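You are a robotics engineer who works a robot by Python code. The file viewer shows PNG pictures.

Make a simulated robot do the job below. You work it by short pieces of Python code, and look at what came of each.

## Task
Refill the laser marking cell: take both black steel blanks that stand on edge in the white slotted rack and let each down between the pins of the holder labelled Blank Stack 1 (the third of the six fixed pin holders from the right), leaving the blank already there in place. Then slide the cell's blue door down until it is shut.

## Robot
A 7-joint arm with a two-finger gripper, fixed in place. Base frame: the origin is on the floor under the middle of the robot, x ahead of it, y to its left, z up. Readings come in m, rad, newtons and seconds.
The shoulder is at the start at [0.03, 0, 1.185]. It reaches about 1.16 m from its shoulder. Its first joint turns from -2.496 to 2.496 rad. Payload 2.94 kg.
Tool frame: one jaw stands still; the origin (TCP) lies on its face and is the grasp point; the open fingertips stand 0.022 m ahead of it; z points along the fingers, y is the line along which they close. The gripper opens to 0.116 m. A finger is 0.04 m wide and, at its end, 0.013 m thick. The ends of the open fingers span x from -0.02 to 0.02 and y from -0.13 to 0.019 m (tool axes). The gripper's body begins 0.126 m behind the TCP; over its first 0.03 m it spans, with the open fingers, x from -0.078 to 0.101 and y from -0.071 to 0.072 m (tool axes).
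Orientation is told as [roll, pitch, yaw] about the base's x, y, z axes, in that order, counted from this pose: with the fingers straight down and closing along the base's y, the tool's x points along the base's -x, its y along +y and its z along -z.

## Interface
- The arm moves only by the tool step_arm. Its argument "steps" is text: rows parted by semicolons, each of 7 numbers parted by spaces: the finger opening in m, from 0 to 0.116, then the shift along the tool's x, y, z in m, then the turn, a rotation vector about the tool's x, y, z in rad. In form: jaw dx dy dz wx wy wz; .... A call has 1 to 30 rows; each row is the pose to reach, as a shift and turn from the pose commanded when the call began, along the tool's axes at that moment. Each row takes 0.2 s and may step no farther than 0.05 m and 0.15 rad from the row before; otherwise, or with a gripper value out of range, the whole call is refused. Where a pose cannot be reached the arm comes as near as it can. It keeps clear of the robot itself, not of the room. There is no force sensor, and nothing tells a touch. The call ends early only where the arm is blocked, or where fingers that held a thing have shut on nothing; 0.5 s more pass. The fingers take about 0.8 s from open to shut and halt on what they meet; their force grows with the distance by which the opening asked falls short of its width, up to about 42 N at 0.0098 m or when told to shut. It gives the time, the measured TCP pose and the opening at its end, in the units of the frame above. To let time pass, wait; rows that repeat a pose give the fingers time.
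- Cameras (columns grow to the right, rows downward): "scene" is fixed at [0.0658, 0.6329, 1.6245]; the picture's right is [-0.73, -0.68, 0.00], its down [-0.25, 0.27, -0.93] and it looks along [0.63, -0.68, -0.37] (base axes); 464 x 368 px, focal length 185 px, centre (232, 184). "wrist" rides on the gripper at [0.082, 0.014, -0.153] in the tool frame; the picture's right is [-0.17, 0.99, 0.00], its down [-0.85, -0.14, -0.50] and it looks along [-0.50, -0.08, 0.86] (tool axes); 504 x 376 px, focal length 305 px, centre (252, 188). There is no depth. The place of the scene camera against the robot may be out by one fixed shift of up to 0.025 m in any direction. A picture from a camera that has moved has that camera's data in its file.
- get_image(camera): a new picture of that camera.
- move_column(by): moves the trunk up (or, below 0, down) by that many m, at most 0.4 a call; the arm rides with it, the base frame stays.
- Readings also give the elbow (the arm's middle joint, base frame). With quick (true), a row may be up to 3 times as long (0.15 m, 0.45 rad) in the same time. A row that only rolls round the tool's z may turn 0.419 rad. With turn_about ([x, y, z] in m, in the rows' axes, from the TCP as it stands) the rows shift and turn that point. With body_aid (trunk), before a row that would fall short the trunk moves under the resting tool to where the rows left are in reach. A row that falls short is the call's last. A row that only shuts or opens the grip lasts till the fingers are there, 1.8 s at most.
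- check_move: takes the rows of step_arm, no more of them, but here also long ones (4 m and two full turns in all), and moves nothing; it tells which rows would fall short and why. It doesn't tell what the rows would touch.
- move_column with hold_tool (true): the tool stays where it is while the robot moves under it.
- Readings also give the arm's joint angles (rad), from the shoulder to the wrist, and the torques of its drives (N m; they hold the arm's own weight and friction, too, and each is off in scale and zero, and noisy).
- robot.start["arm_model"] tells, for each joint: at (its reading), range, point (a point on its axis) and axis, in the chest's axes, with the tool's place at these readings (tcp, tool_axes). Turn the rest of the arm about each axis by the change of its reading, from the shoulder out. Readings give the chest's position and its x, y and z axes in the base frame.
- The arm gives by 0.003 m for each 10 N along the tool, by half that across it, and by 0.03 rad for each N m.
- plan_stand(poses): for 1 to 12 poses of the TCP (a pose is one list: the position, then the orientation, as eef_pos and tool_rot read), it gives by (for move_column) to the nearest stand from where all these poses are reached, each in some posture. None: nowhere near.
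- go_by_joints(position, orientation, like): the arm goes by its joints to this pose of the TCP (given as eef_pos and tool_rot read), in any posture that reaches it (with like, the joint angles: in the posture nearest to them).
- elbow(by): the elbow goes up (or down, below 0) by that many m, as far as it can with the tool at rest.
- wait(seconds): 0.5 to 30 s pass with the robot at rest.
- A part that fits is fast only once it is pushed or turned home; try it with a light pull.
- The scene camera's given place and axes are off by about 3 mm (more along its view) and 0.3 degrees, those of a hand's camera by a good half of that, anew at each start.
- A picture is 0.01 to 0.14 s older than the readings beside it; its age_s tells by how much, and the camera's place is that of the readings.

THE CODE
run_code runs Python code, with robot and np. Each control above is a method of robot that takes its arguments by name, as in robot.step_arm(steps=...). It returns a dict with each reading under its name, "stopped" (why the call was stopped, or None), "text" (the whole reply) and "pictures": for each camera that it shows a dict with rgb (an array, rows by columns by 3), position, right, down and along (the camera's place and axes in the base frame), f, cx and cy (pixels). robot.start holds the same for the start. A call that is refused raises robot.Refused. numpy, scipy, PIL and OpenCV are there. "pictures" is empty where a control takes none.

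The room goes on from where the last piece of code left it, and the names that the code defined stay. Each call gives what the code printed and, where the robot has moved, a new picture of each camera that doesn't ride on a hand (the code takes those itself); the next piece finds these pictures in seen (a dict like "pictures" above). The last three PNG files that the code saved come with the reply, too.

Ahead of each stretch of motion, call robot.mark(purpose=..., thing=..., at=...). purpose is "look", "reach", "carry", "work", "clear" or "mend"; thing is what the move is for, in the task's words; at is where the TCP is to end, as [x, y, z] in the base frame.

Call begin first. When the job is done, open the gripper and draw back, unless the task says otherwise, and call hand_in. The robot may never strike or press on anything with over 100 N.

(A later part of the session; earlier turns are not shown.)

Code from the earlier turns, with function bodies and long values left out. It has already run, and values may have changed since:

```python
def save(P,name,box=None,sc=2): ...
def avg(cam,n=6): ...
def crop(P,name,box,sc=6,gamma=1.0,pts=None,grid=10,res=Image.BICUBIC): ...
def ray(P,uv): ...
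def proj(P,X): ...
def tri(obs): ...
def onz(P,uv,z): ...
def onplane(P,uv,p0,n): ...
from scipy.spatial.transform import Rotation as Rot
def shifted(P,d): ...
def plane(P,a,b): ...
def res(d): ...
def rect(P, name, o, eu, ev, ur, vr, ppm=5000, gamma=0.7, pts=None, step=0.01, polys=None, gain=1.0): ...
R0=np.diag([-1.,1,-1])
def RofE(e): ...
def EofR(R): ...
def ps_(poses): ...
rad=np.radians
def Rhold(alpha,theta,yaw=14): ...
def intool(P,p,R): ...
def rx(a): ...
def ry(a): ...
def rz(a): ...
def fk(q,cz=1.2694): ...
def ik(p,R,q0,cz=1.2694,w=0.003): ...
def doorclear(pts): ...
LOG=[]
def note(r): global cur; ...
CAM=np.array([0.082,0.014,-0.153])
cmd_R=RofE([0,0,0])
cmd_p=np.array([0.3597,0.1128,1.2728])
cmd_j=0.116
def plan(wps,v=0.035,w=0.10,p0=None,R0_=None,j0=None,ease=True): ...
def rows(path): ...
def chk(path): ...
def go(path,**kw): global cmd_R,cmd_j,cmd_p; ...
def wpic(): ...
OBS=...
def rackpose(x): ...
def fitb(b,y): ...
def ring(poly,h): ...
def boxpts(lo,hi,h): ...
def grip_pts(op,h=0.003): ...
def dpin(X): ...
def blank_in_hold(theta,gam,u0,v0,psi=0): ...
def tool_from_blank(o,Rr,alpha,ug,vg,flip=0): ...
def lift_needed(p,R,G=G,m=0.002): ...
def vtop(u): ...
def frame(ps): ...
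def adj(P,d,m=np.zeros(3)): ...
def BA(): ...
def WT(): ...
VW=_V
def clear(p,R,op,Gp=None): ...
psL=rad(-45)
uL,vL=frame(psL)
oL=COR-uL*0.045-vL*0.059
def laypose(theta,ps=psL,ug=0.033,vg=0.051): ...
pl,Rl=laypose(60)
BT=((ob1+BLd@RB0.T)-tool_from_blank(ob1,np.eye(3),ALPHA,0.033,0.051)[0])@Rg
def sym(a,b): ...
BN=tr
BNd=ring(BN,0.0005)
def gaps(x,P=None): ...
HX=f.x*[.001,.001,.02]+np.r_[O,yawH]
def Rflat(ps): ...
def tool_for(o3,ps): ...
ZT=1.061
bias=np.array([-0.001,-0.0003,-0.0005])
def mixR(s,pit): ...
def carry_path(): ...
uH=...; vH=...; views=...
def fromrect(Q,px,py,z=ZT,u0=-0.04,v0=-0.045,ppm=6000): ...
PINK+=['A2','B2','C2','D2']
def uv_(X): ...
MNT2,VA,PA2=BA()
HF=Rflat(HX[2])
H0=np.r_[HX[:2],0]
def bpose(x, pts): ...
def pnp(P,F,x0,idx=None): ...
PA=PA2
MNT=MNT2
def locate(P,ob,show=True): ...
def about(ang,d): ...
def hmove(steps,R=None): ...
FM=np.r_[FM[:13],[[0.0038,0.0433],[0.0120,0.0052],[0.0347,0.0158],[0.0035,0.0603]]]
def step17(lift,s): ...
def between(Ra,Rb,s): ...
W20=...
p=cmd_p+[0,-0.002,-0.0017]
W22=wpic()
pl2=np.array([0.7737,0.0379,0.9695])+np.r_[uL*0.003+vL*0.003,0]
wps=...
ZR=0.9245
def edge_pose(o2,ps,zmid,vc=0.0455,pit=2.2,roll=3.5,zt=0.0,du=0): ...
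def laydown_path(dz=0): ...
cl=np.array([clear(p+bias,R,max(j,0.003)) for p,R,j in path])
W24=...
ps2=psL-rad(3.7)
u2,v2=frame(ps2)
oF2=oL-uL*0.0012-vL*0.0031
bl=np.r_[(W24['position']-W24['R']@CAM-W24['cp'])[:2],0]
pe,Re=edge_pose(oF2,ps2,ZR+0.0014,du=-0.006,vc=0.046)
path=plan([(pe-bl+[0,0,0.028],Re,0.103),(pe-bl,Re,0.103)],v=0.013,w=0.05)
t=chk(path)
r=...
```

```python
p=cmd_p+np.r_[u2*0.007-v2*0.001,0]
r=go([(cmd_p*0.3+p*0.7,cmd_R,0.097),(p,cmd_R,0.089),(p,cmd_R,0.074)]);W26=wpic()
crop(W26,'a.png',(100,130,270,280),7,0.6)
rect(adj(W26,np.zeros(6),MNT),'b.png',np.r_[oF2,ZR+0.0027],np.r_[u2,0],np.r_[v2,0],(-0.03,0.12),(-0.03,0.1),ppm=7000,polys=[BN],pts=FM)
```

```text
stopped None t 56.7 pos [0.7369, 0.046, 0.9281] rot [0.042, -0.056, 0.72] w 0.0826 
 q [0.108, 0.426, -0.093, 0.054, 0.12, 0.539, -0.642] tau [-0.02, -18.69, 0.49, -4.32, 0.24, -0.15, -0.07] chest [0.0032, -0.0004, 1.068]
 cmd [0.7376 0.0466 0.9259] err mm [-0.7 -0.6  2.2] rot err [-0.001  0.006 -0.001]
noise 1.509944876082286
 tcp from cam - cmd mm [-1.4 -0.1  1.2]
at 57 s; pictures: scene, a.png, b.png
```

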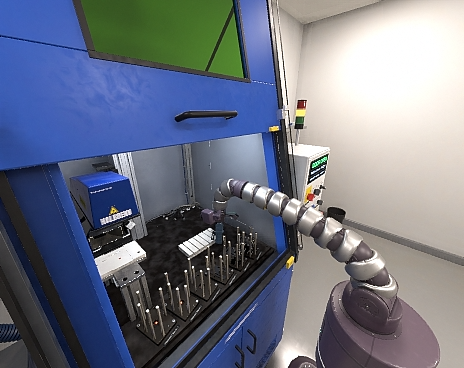

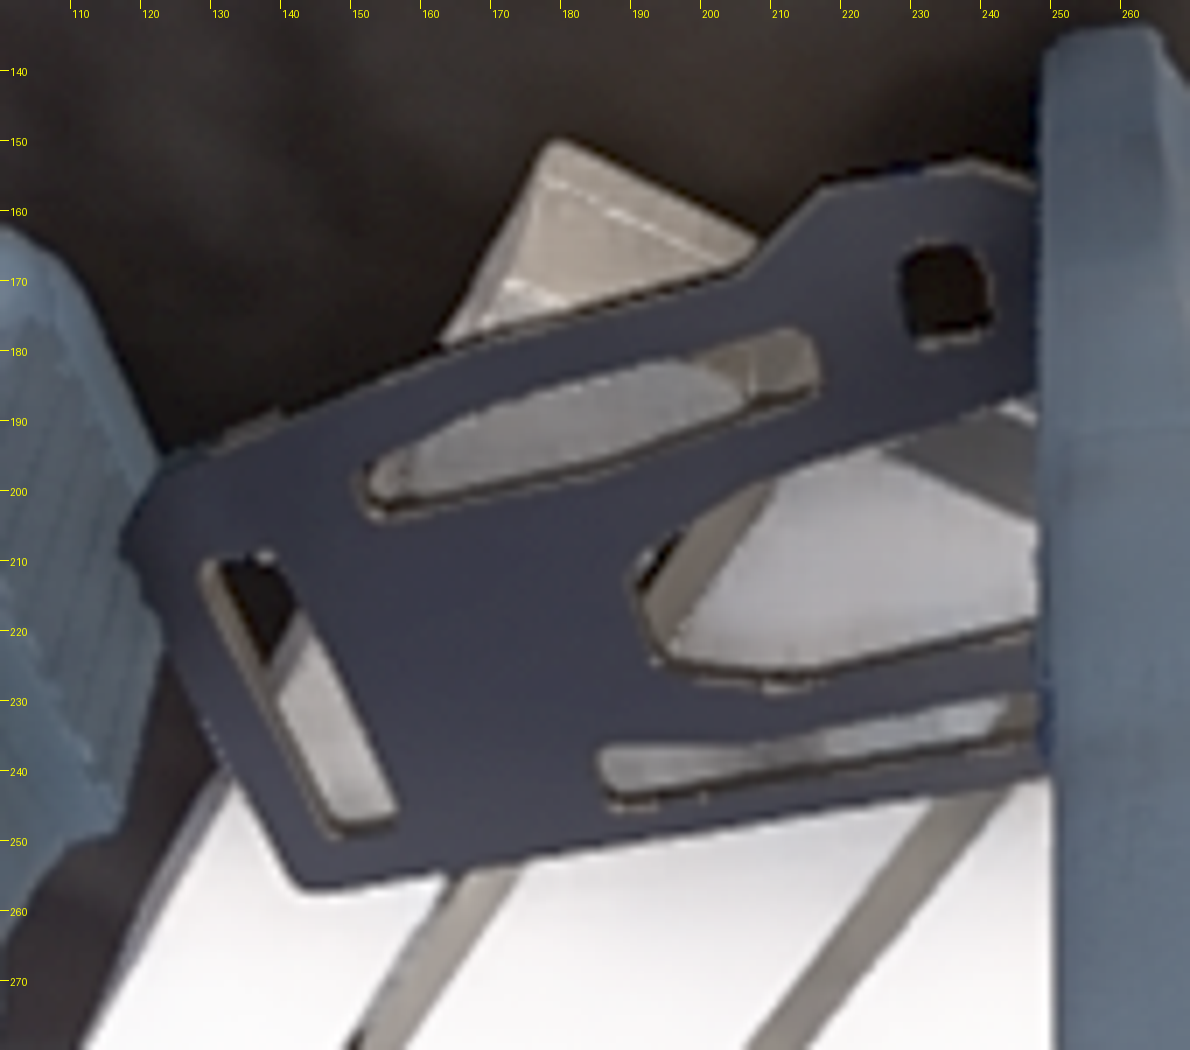

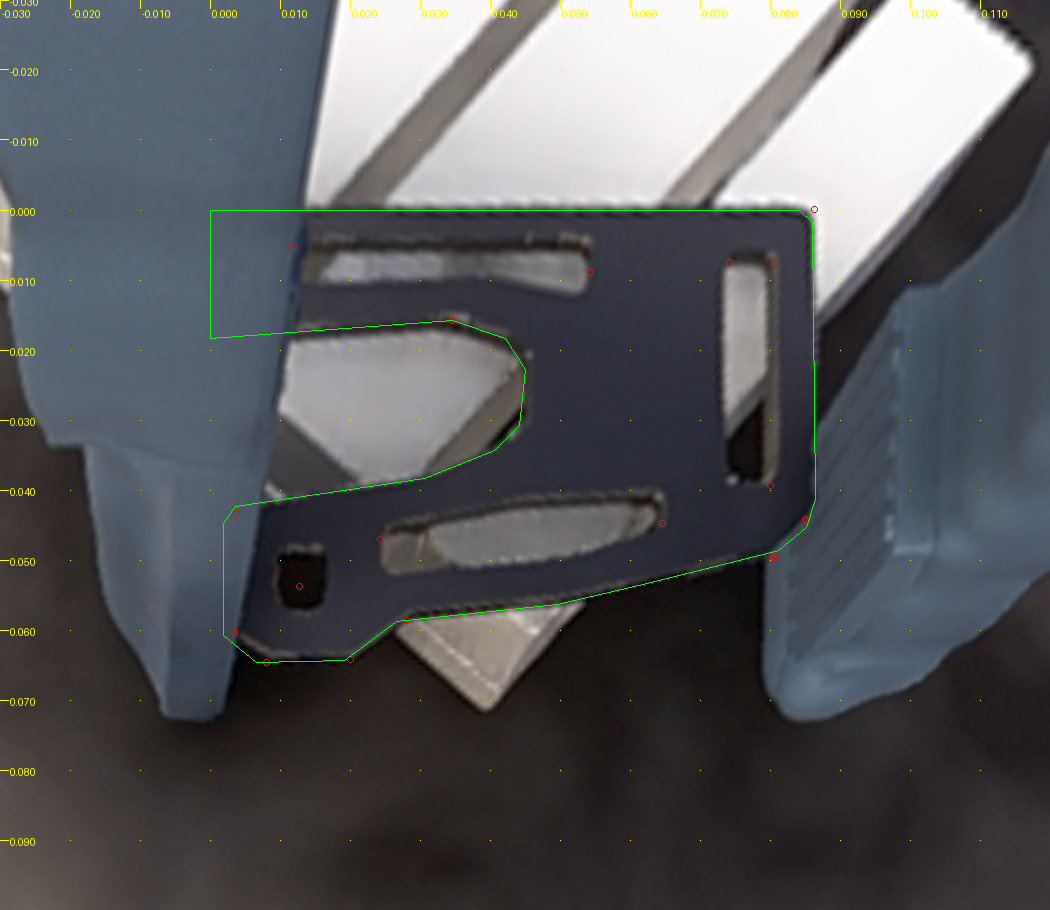

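```python
R26=W26['R'];t26=W26['position']-R26@CAM
bo=R26.T@(np.r_[oF2+u2*0.0002-v2*0.0012,ZR+0.0022]-t26);bR=R26.T@Rflat(ps2);print(bo)
def hold_pose(du,dv,zc,roll,dps=0):
    B=rz(rad(-dps))@HF@rx(rad(roll));c=np.array([0.043,0.029,0])
    o=H0+HF@np.array([0.043+du,0.029+dv,zc])-B@c
    R=B@bR.T;return o-R@bo,R
bH=HF@np.array([0.0002,-0.0004,-0.0005])
ph,Rh=hold_pose(0,0.0008,ZT+0.0027+0.0025+0.004,5);print(ph,EofR(Rh),uv_(ph))
Rs=cmd_R.copy()
def mx(s,pit): return ry(rad(-pit))@between(Rs,Rh,s)
wps=[(cmd_p+[-0.001,0,0.032],mx(0,1),cmd_j),((0.705,0.066,1.04),mx(0.2,13),cmd_j),((0.648,0.103,1.103),mx(0.5,18),cmd_j),(np.r_[(ph-bH)[:2]+[0.012,-0.007],1.099],mx(0.97,4),cmd_j),(np.r_[(ph-bH)[:2],1.088],mx(1,0.5),cmd_j),(ph-bH,Rh,cmd_j)]
path=plan(wps,v=[0.013,0.03,0.03,0.03,0.011,0.008],w=0.11);t=chk(path)
Bt=bo+np.c_[ring(BN,0.002),np.full(len(ring(BN,0.002)),-0.0027)]@bR.T;Gc=grip_pts(0.087)
cl=np.array([np.r_[clear(p+bH,R,0,Gc)[:2],clear(p+bH,R,0,Bt)[:2]] for p,R,j in path]);print(cl.T)
if 'every row' in t and cl[:,0].min()>0.004:
    robot.mark(purpose='carry',thing='second blank into the holder Blank Stack 1',at=[ph[0],ph[1],0.958])
    r=go(path);W27=wpic()
    crop(W27,'a.png',(100,130,270,280),7,0.8)
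    ppH=[((p-HX[:2])@uH,(p-HX[:2])@vH,0.00476) for p in [PA[k][:2] for k in PINK]]
    views(W27)
```

```text
[-0.0475  0.0044  0.0032]
[0.531  0.1763 1.0722] [0.0419 0.0313 1.817 ] [0.0045 0.0483]
19 rows; every row is in reach ; door clearance 0.111 q end [-0.16  0.19 -0.15  0.27  0.22  0.5  -1.52]
[[0.0345 0.0383 0.0466 0.0584 0.0724 0.0656 0.067  0.0575 0.0436 0.0251 0.0166 0.0209 0.0164 0.0176 0.0226 0.015  0.0089 0.008  0.0075]
 [0.0044 0.0049 0.0126 0.0356 0.0676 0.0989 0.1276 0.1581 0.1811 0.1865 0.1886 0.191  0.1934 0.1954 0.197  0.1939 0.1881 0.1821 0.1791]
 [0.113  0.1127 0.1122 0.108  0.0994 0.0897 0.0808 0.0718 0.0583 0.0442 0.0375 0.0395 0.0346 0.0358 0.0315 0.0237 0.0161 0.0086 0.005 ]
 [0.0019 0.0137 0.0294 0.0527 0.0846 0.1156 0.1435 0.173  0.1945 0.2018 0.2054 0.2082 0.2132 0.2184 0.2215 0.2198 0.2145 0.2087 0.2058]]
stopped None t 61.4 pos [0.5296, 0.1764, 1.0737] rot [0.039, 0.035, 1.817] w 0.0826 
 q [-0.175, 0.183, -0.14, 0.284, 0.206, 0.494, -1.522] tau [0.86, -14.93, 1.97, -5.25, -0.11, -0.34, -0.09] chest [0.0021, 0.0025, 1.0682]
 cmd [0.5309 0.1758 1.0727] err mm [-1.3  0.6  1. ] rot err [-0.003 -0.004  0.   ]
noise 6.701238089305316
 tcp from cam - cmd mm [-0.5 -0.2 -0.1]
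blank origin u,v,z -0.0007270715826374581 0.0013996018714014053 1.0678834049233548 yaw 14.159290542416134
at 61 s; pictures: scene, a.png, b.png, c.png
```

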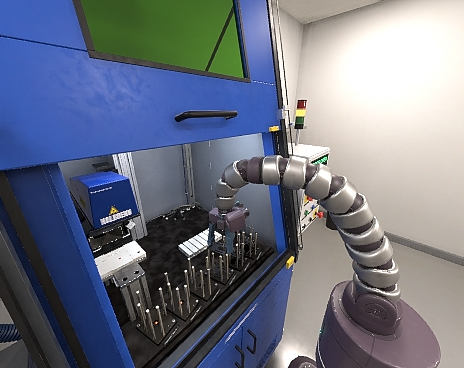

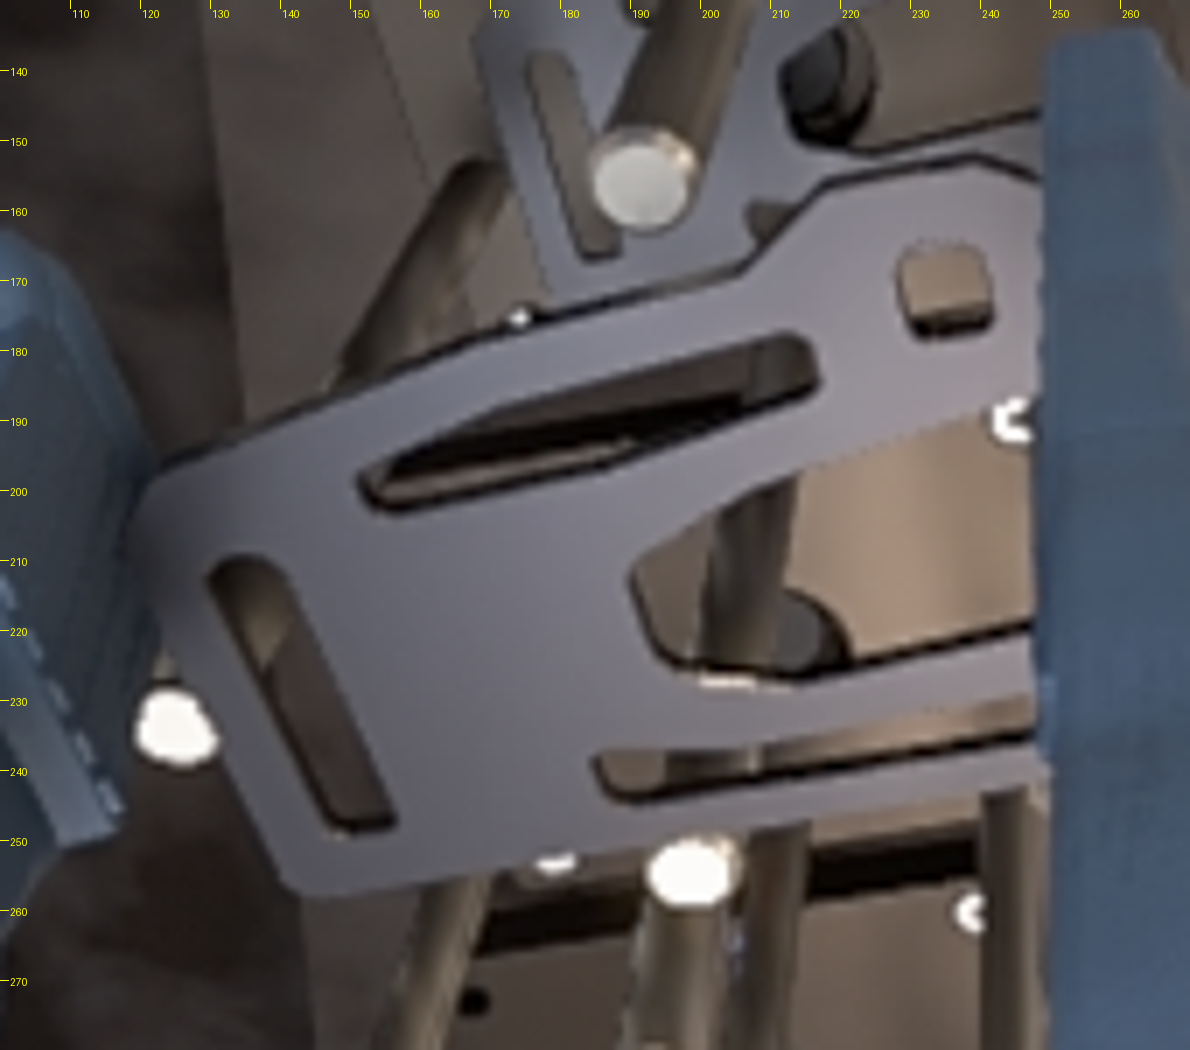

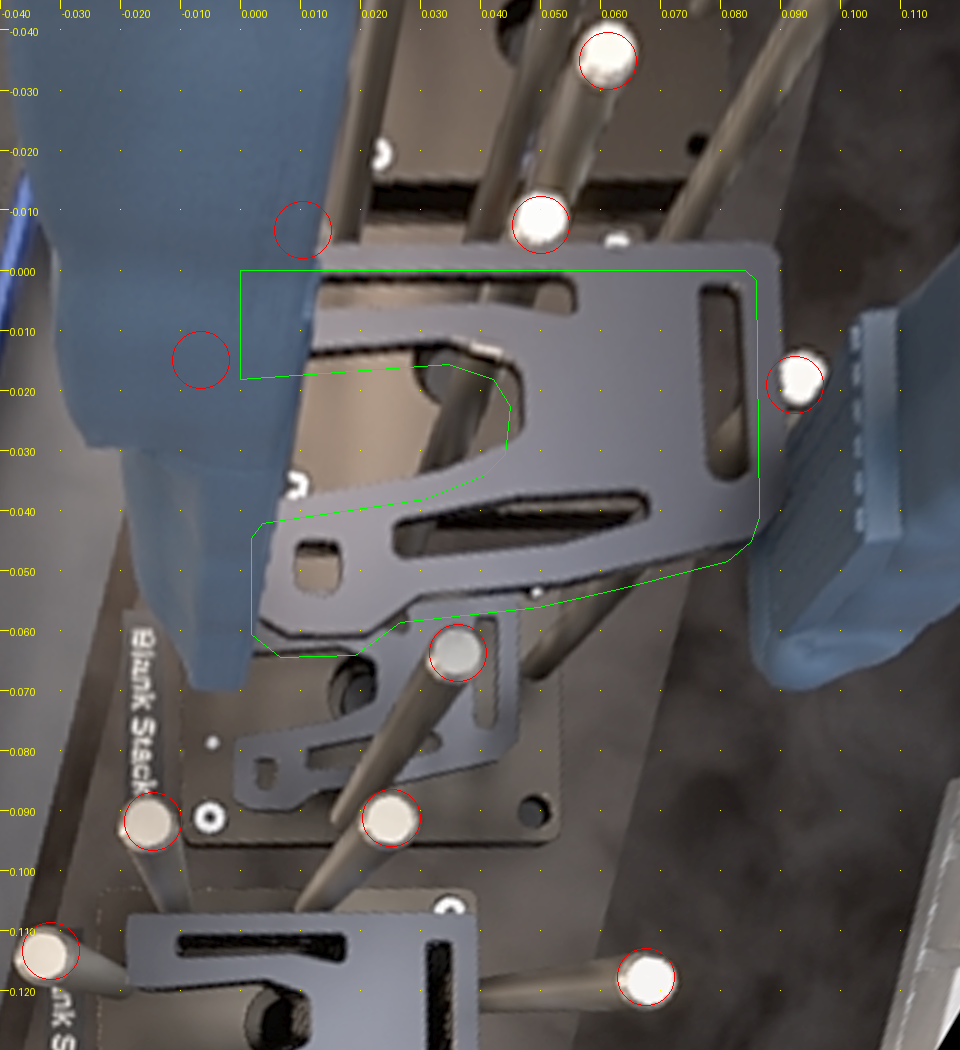

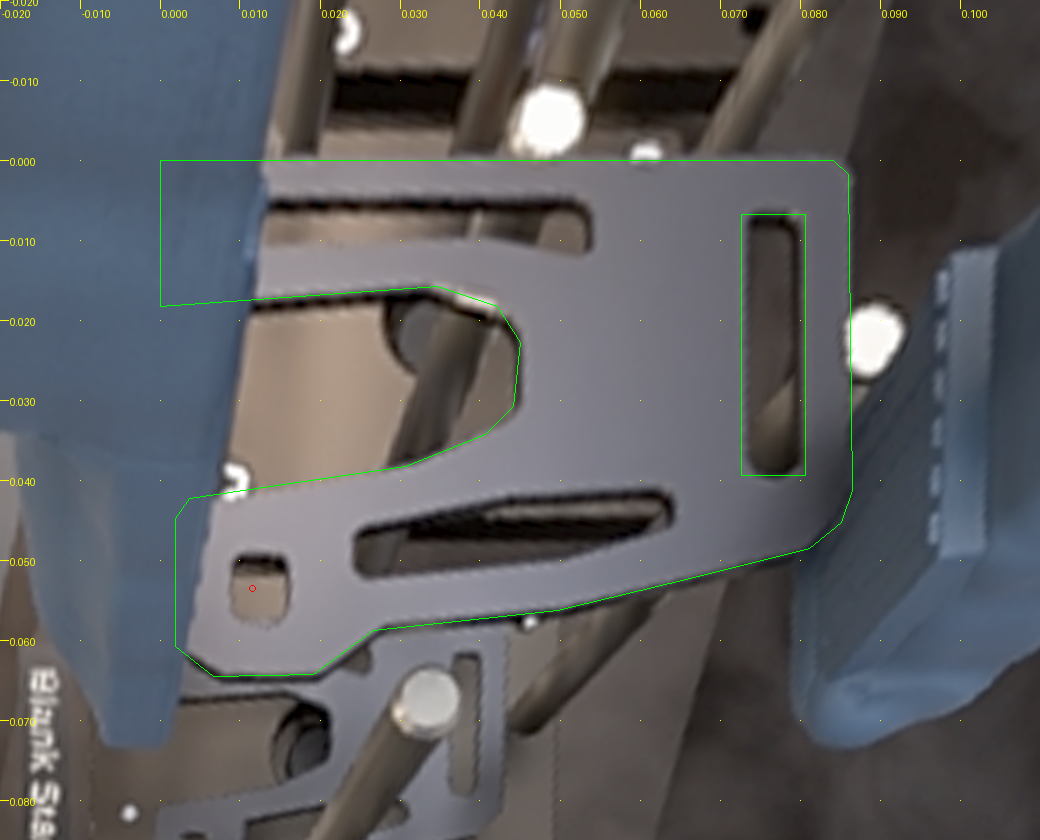

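```python
VW[27]=W27;VW[20]=W20;Q=adj(W27,np.zeros(6),MNT)
for k,(a,b) in dict(C2=(389,818),B2=(148,821),A2=(44,952),D2=(647,979),E4=(607,54),s1=(210,817),dot=(213,743)).items(): OBS[k][27]=fromrect(Q,a,b)
for k,uv in dict(E=(191.7,156.6),C=(198.7,255),D=(125,234),s24=(179,252.3)).items(): OBS[k][27]=uv
for k,uv in dict(E=(187.5,145.5),C2=(190,100),B2=(255.7,82.5),D=(135,215.5),s1=(244.2,72.5),s2=(176.7,155.2),dot=(248.6,95)).items(): OBS[k][20]=uv
MNT,VA,PA=BA()
Q27=VA[27];Q27['tcp']=Q27['position']-W27['R']@CAM
P3=np.array([PA[k][:2] for k in 'ABCDE']);print(uv_(P3));print(uv_(np.array([PA[k+'2'] for k in 'ABCD'])+[0,0.1016,0]));print(uv_(np.array([PA[k+'4'] for k in 'ABCDE'])-[0,0.1016,0]))
F27=[(142,259),(117.7,206.5),(122.3,197.8),(205.8,169.5),(218,157),(239.5,153.5),(234.8,171.4),(129,212),(147,249.6),(156.8,248),(151,200),(217,184.5),(185.5,241)]
xb27=pnp(Q27,F27,[0,0.001,1.068,0.08,0,0],list(range(13)));print(xb27,np.degrees(xb27[3:]))
def gaps3(X): return np.linalg.norm(X[:,None,:2]-uv_(P3)[None],axis=2).min(0)-0.00476
print('pnp gaps',gaps3(bpose(xb27,BNd)))
Xg=Q27['tcp']+(bo+np.c_[BNd+[-0.0001,-0.0003],np.full(len(BNd),-0.0013)]@bR.T)@W27['R'].T
print('model gaps',gaps3(uv_(Xg)),uv_(Xg[0]),Xg[:,2].min(),'tcp-cmd',HF.T@(Q27['tcp']-cmd_p))
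```

```text
cost 48.91401448258428 359 mount [-0.0007  0.0017 -0.0002]
0 [ 0.2 -0.1 -0.5  0.   0.2 -0.1]
1 [-0.2  0.4  0.9  0.3 -0.1 -0.1]
2 [-0.7  0.7  0.5  0.  -0.1  0.8]
3 [-0.5 -0.6  1.8 -0.  -0.1 -0.5]
4 [-0.7  0.6 -0.6  0.1  0.1  0.1]
5 [-0.2 -1.3  0.8 -0.1 -0.  -0. ]
6 [-1.  -1.4 -0.  -0.1  0.1 -0.1]
7 [ 1.2 -0.9 -0.3 -0.2 -0.1  0. ]
8 [ 0.8 -0.8  0.5 -0.1 -0.1 -0. ]
10 [-0.1  1.4 -0.5  0.1 -0.2  0.4]
11 [ 0.1  0.2 -0.3 -0.1 -0.  -0.2]
20 [ 0.8  1.1 -0.2  0.2  0.3 -0.1]
27 [ 0.4  0.3 -1.3 -0.2  0.1  0.2]
[[-0.0067  0.0151]
 [ 0.0103 -0.0066]
 [ 0.05   -0.0073]
 [ 0.0927  0.0191]
 [ 0.0361  0.064 ]]
[[-0.007   0.0151]
 [ 0.0101 -0.0065]
 [ 0.0497 -0.007 ]
 [ 0.0922  0.0195]]
[[-0.0072  0.0149]
 [ 0.0102 -0.0069]
 [ 0.0499 -0.0076]
 [ 0.0926  0.0192]
 [ 0.0362  0.0639]]
rms 0.31396530901896263
[-0.0002  0.0003  1.0645  0.0897 -0.0221 -0.0006] [ 5.1395 -1.2682 -0.037 ]
pnp gaps [0.0017 0.0022 0.0029 0.0019 0.0014]
model gaps [0.0016 0.0028 0.0036 0.0021 0.0007] [-0.0004  0.001 ] 1.0652230679039774 tcp-cmd [-0.0001 -0.0002 -0.0014]
at 61 s; pictures: none, as the robot has not moved
```

```python
j=cmd_j
r=go(hmove([(0.0001,0,-0.002,j),(0.0001,-0.0005,-0.005,j),(0.0001,-0.001,-0.008,j),(0.0001,-0.001,-0.012,j),(0.0001,-0.001,-0.016,j)]));W28=wpic()
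crop(W28,'a.png',(100,130,270,280),7,0.8,pts=F27);views(W28)
```

```text
stopped None t 62.7 pos [0.5289, 0.1781, 1.0609] rot [0.028, 0.04, 1.816] w 0.0826 
 q [-0.183, 0.182, -0.141, 0.297, 0.208, 0.475, -1.522] tau [1.71, -2.91, 1.61, 7.29, -0.15, 1.21, -0.06] chest [0.0013, 0.0008, 1.0692]
 cmd [0.5308 0.1768 1.0567] err mm [-1.9  1.3  4.2] rot err [-0.005 -0.016 -0.001]
noise 1.3268781969353591
 tcp from cam - cmd mm [-0.5 -1.1  2.7]
blank origin u,v,z -0.0007250543284317049 0.0013337196962092887 1.0544139489949036 yaw 14.128041444238312
at 63 s; pictures: scene, a.png, b.png, c.png
```

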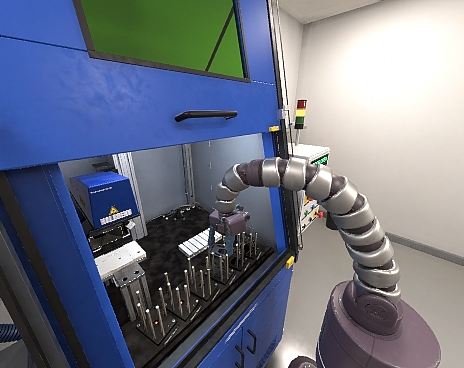

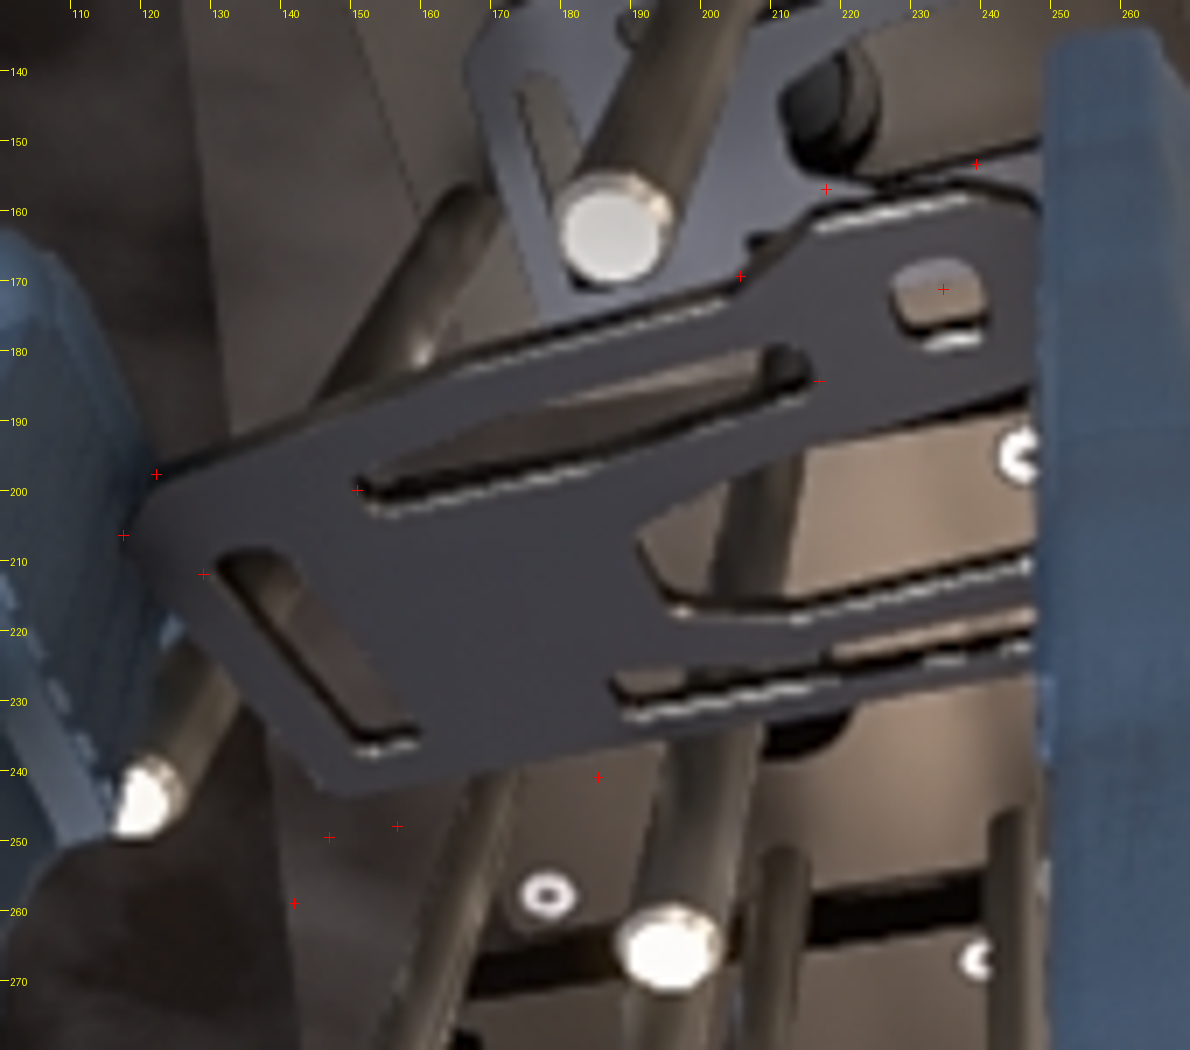

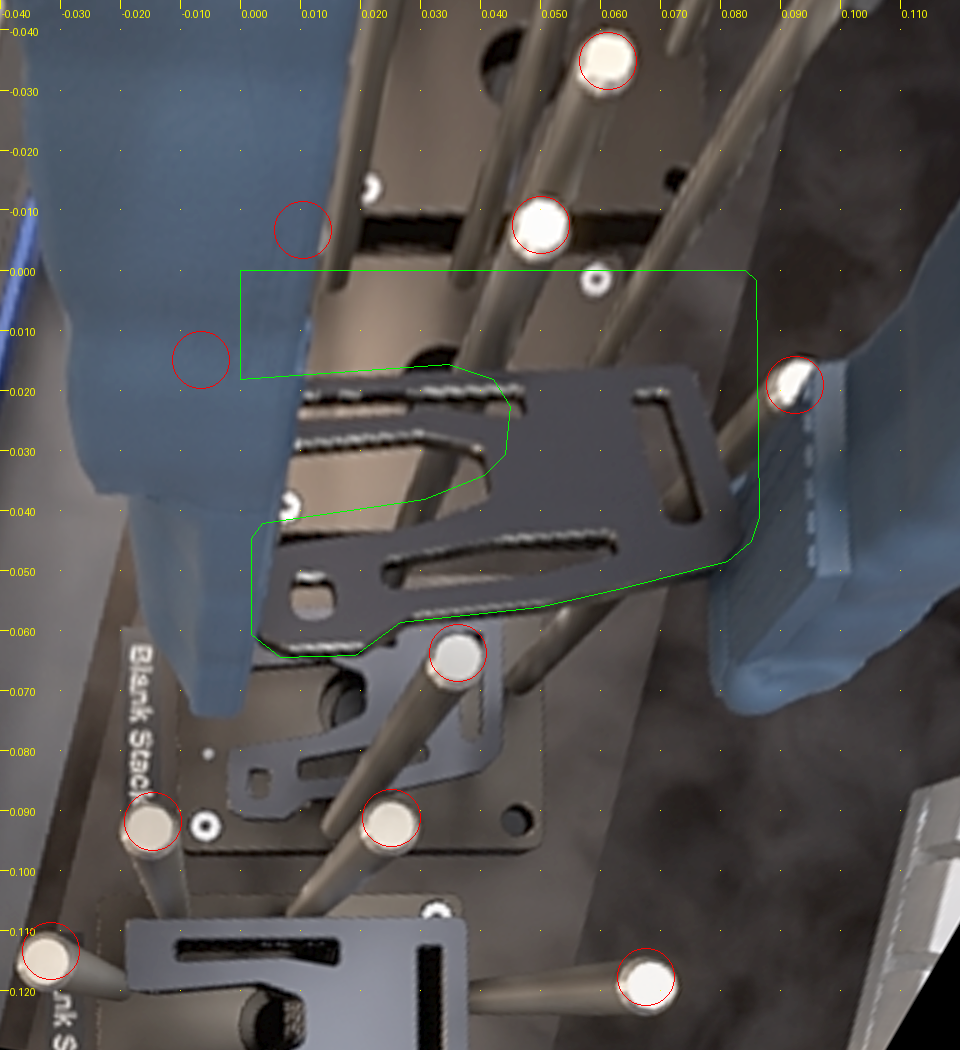

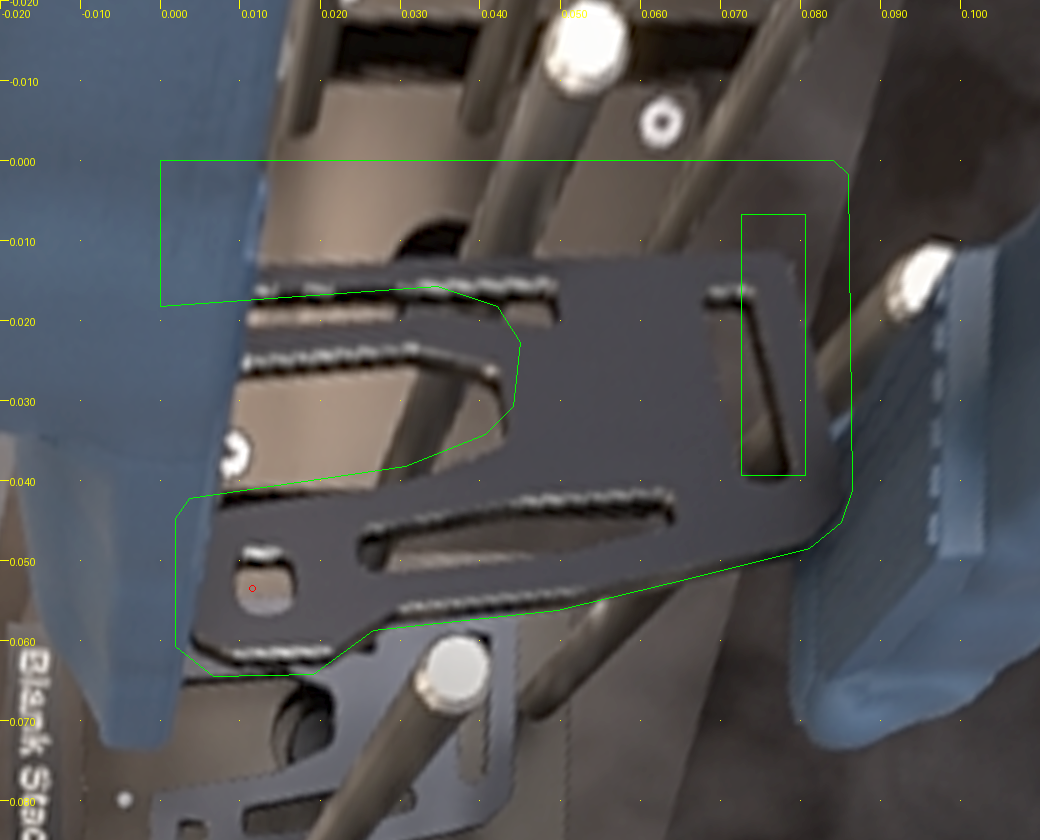

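```python
Q=adj(W28,np.zeros(6),MNT)
ob={k:fromrect(Q,a,b) for k,(a,b) in dict(C2=(389,823),B2=(148,827),A2=(45,959),D2=(650,983),E4=(607,59),s1=(205,826),dot=(208,753)).items()}
ob.update(E=(187.3,163.7),C=(195.8,266.3),s24=(178.2,257.8))
Q28=locate(W28,ob)
F28=[(146.5,244.5),(118.3,205.5),(122.5,199),(204.8,172.7),(216.5,162.3),(238.5,158.3),(234,172.6),(130.5,210.5),(151,238),(160.5,236),(151,200),(216,186),(188,230)]
xb28=pnp(Q28,F28,[0,0.001,1.04,0.4,0,0],list(range(13)));print(xb28,np.degrees(xb28[3:]));print(np.c_[BN,bpose(xb28,BN)][[0,2,3,4,5,7,8,9,11,12,20]])
print('gaps top face',gaps3(bpose(xb28,BNd)))
nb=Rot.from_rotvec(xb28[3:]).as_matrix()[:,2];print('gaps underside',gaps3(bpose(xb28,BNd)-nb*0.0027))
from scipy.spatial import ConvexHull
BH=ring(BN[ConvexHull(BN).vertices],0.0005);print('hull gaps',gaps3(bpose(xb28,BH)),gaps3(bpose(xb28,BH)-nb*0.0027))
Xb=H0+bpose(xb28,BN)@HF.T;print(((Xb-Q28['tcp'])@W28['R'])[[0,2,3,4,11,12,20]])
def wrench(r,r0):
    q=np.array(r['joint angles']);J=[];p,R,_=fk(q)
    for i in range(7):
        d=np.zeros(7);d[i]=1e-5;a,B,_=fk(q+d);J.append(np.r_[a-p,Rot.from_matrix(B@R.T).as_rotvec()]/1e-5)
    J=np.array(J);dt=np.array(r['joint torques'])-r0['joint torques'];w=1/np.array([.5,1,.7,1,.2,.3,.05])
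    x=-np.linalg.lstsq(J*w[:,None],dt*w,rcond=None)[0];f=-np.linalg.lstsq(J[:,:3]*w[:,None],dt*w,rcond=None)[0];return HF.T@x[:3],HF.T@x[3:],HF.T@f
print(wrench(LOG[-1],LOG[-2]))
```

```text
cam corr [-0.   1.2 -1.   0.4  0.1 -0.3] res [-0.5 -0.5 -0.7 -0.2 -0.3  0.8  1.5 -1.5 -0.7 -0.  -0.1  0.2  0.2 -0.3  0.6  0.6 -0.3  0.6  0.   1. ] 
 tcp uv [0.0039 0.0475] 1.0585 cmd uv [0.0044 0.0477] 1.0567
rms 0.5156057061837417
[-0.0008  0.0028  1.041   0.3527 -0.0102 -0.0161] [20.2066 -0.5836 -0.9202]
[[ 0.      0.     -0.0008  0.0028  1.041 ]
 [ 0.086   0.0018  0.0852  0.003   1.0422]
 [ 0.0865  0.0413  0.0863  0.04    1.0559]
 [ 0.0852  0.0453  0.085   0.0438  1.0573]
 [ 0.0812  0.0486  0.0811  0.047   1.0584]
 [ 0.0497  0.0563  0.0497  0.0547  1.0608]
 [ 0.0267  0.0588  0.0267  0.0575  1.0615]
 [ 0.0192  0.0643  0.0193  0.0628  1.0634]
 [ 0.0019  0.0608  0.002   0.0598  1.062 ]
 [ 0.0019  0.0448  0.0017  0.0448  1.0565]
 [ 0.      0.0183 -0.0005  0.0199  1.0473]]
gaps top face [0.0013 0.0044 0.0045 0.0022 0.0028]
gaps underside [0.0014 0.0053 0.0054 0.0022 0.0019]
hull gaps [0.0013 0.0044 0.0045 0.0022 0.0006] [ 0.0014  0.0053  0.0054  0.0022 -0.0003]
[[-0.0454  0.0044  0.0158]
 [-0.0453 -0.0816  0.0121]
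 [-0.0078 -0.0824 -0.    ]
 [-0.0039 -0.0811 -0.0012]
 [ 0.0124  0.002  -0.003 ]
 [-0.0028  0.0021  0.0019]
 [-0.028   0.0042  0.0101]]
(array([ 3.4581, -1.9503,  9.0966]), array([-0.5098, -0.8579,  0.013 ]), array([ 0.948 , -0.9276,  8.3342]))
at 63 s; pictures: none, as the robot has not moved
```

```python
robot.mark(purpose='mend',thing='second blank, caught on a pin tip of Blank Stack 1',at=(cmd_p+HF@np.array([0,-0.0023,-0.008])).tolist())
r=go(hmove([(0,-0.0012,0.0025,j),(0.0001,-0.0024,0.0025,j),(0.0001,-0.0024,-0.001,j),(0.0001,-0.0023,-0.005,j)]));W29=wpic()
crop(W29,'a.png',(100,130,270,280),7,0.8,pts=F28);views(W29);print(wrench(LOG[-1],LOG[-3]))
```

```text
stopped None t 63.9 pos [0.53, 0.1797, 1.0516] rot [0.041, 0.033, 1.817] w 0.0826 
 q [-0.185, 0.188, -0.14, 0.297, 0.206, 0.473, -1.52] tau [0.06, -15.32, 2.44, -5.59, -0.12, -0.31, -0.1] chest [0.0021, 0.0006, 1.0693]
 cmd [0.5303 0.1791 1.0517] err mm [-0.3  0.6 -0.1] rot err [-0.001 -0.001 -0.   ]
noise 2.688506951305454
 tcp from cam - cmd mm [ 0.4 -1.  -0.1]
blank origin u,v,z 0.0001769835885718663 -0.0008840452785532758 1.0470248397694768 yaw 14.155174390015683
(array([ 0.0744,  0.6066, -0.3088]), array([ 0.1201,  0.0025, -0.0165]), array([ 0.0854,  0.3726, -0.3225]))
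at 64 s; pictures: scene, a.png, b.png, c.png
```

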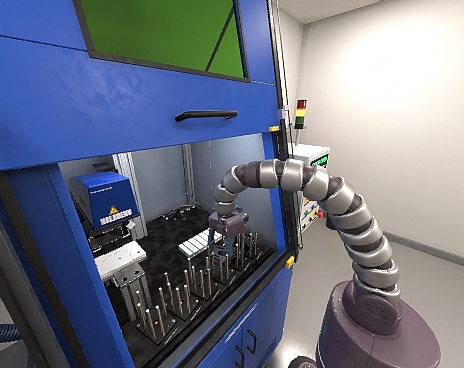

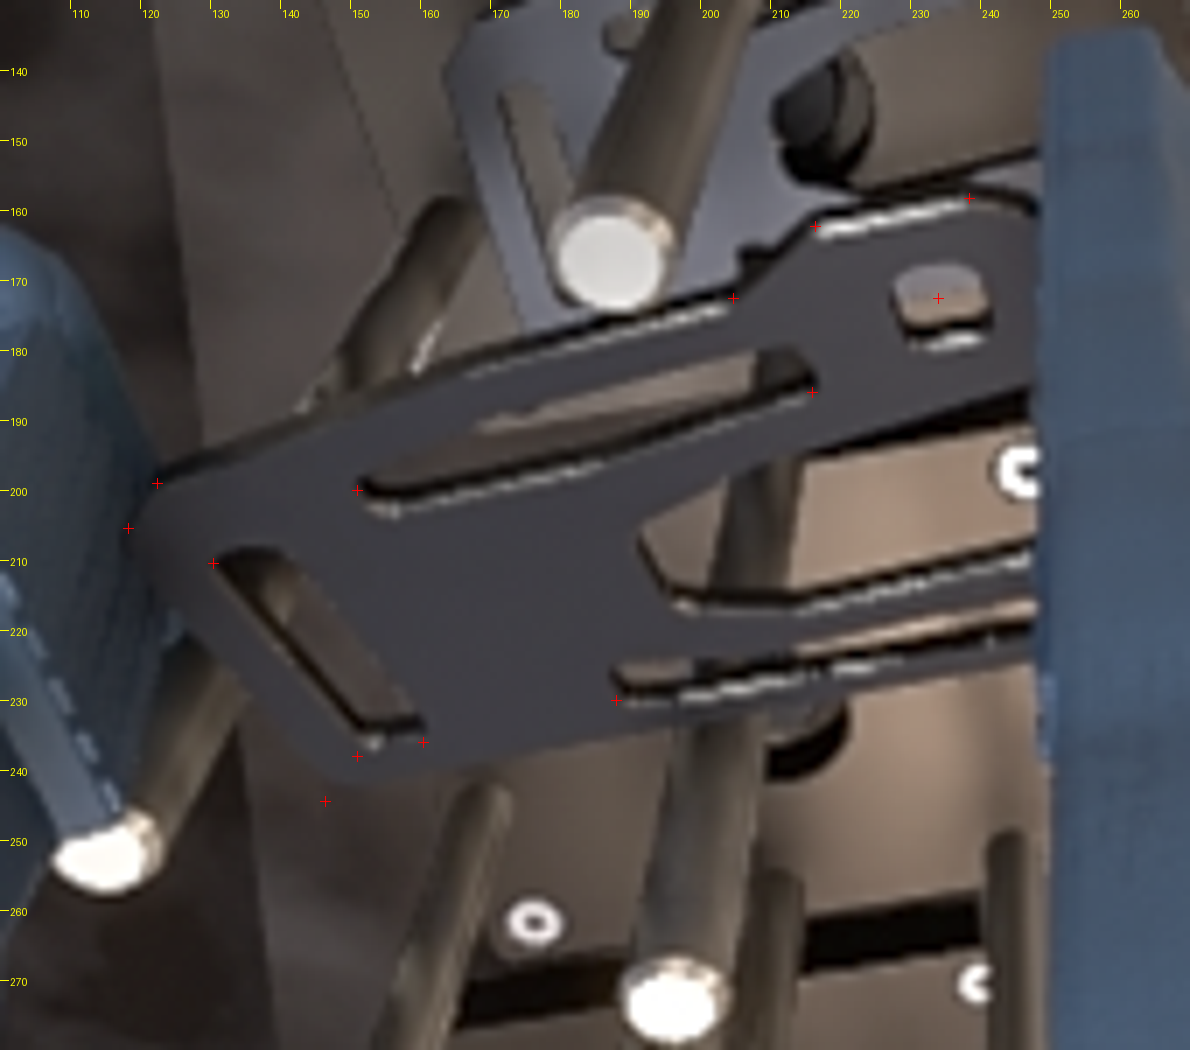

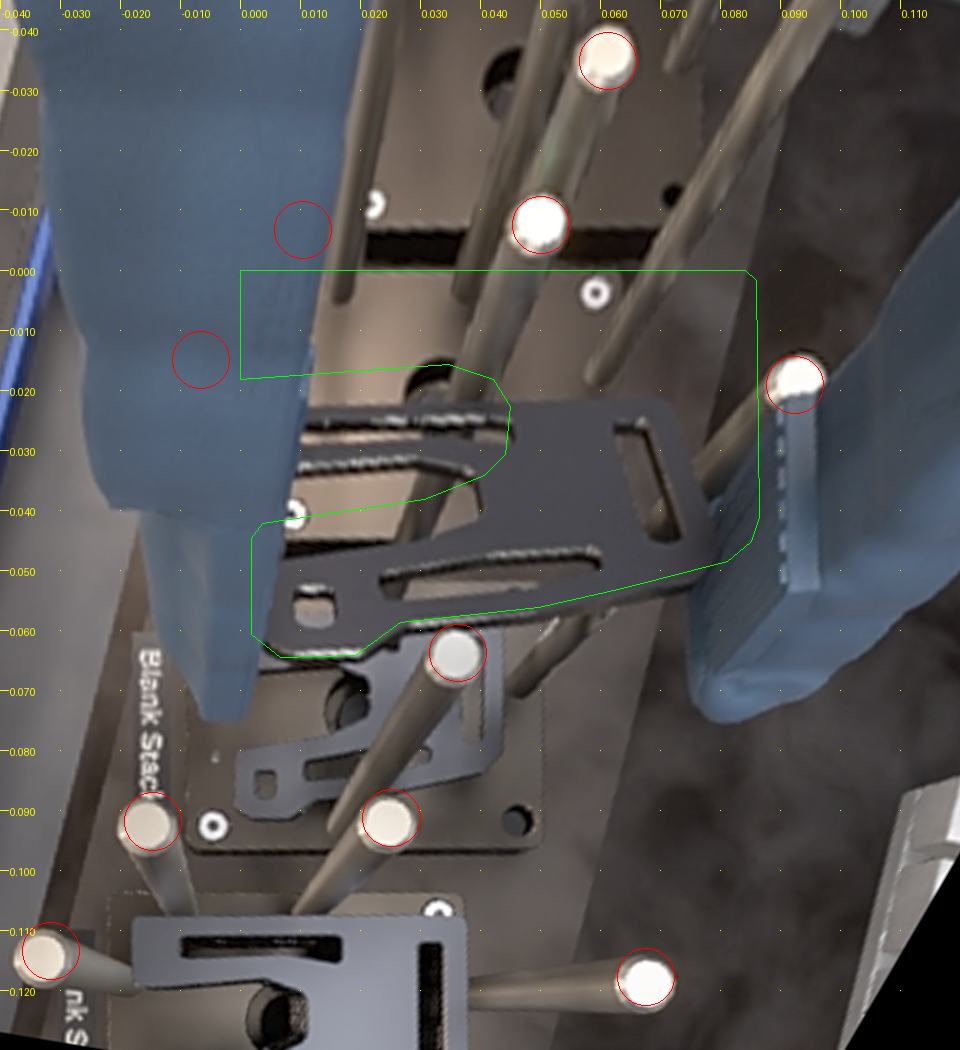

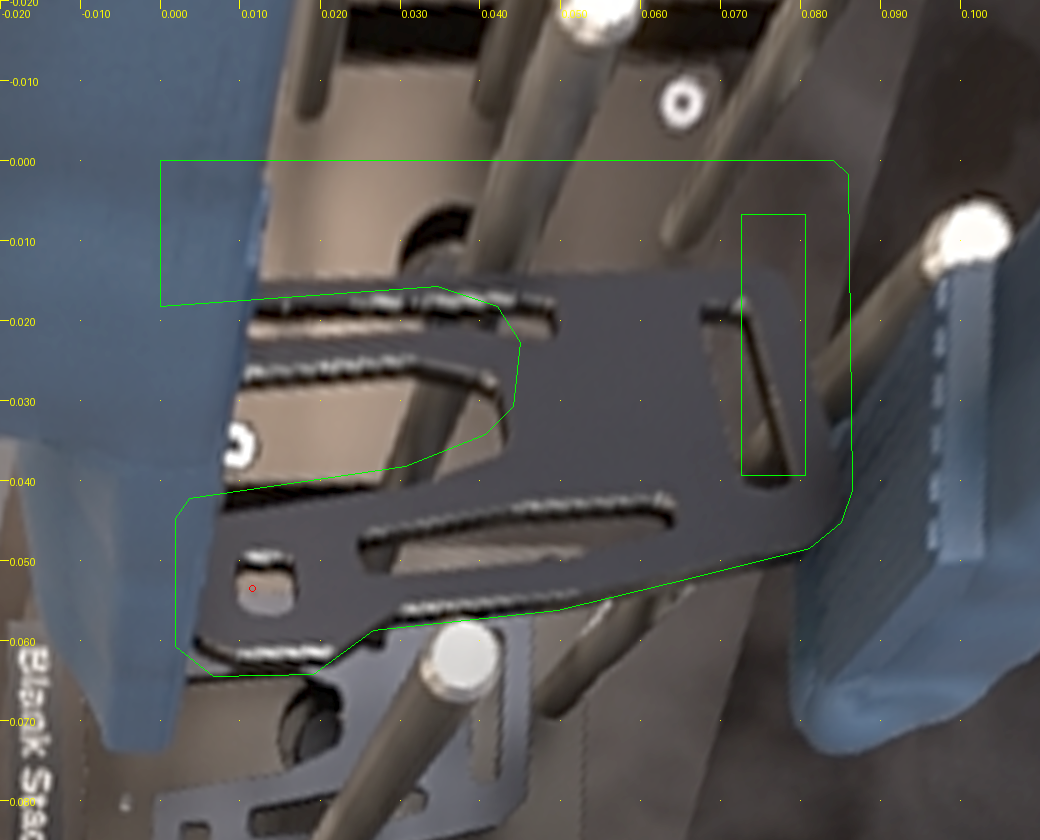

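```python
tgt=np.r_[cmd_p[:2]+vH*0.0004-uH*0.0002,0.9595]
robot.mark(purpose='carry',thing='second blank down onto Blank Stack 1',at=tgt.tolist())
path=plan([(tgt,cmd_R,cmd_j)],v=0.010);t=chk(path);print(clear(tgt+[0,0.0005,-0.0015],cmd_R,0.087))
r=go(path);W30=wpic();print(wrench(LOG[-1],LOG[-2]))
crop(W30,'a.png',(0,0,504,376),2.5,0.7,grid=20)
crop(W30,'b.png',(100,110,270,260),7,0.7,pts=F28)
```

```text
11 rows; every row is in reach ; door clearance 0.141 q end [-0.2   0.22 -0.15  0.34  0.23  0.38 -1.53]
[0.     0.1255 0.0779 0.9355]
stopped None t 66.5 pos [0.5291, 0.1799, 0.9629] rot [0.039, 0.033, 1.817] w 0.0826 
 q [-0.183, 0.211, -0.169, 0.347, 0.265, 0.382, -1.55] tau [0.22, -15.04, 1.81, -4.91, -0.02, -0.44, -0.1] chest [0.0021, 0.0006, 1.0688]
 cmd [0.5302 0.1786 0.9595] err mm [-1.1  1.3  3.4] rot err [-0.001 -0.003  0.   ]
noise 4.203218680618673
 tcp from cam - cmd mm [-0.9  0.5  1.5]
(array([0.9822, 0.0876, 0.6308]), array([ 0.0026, -0.3756, -0.0116]), array([-0.111 ,  0.0575,  0.4669]))
at 67 s; pictures: scene, a.png, b.png
```

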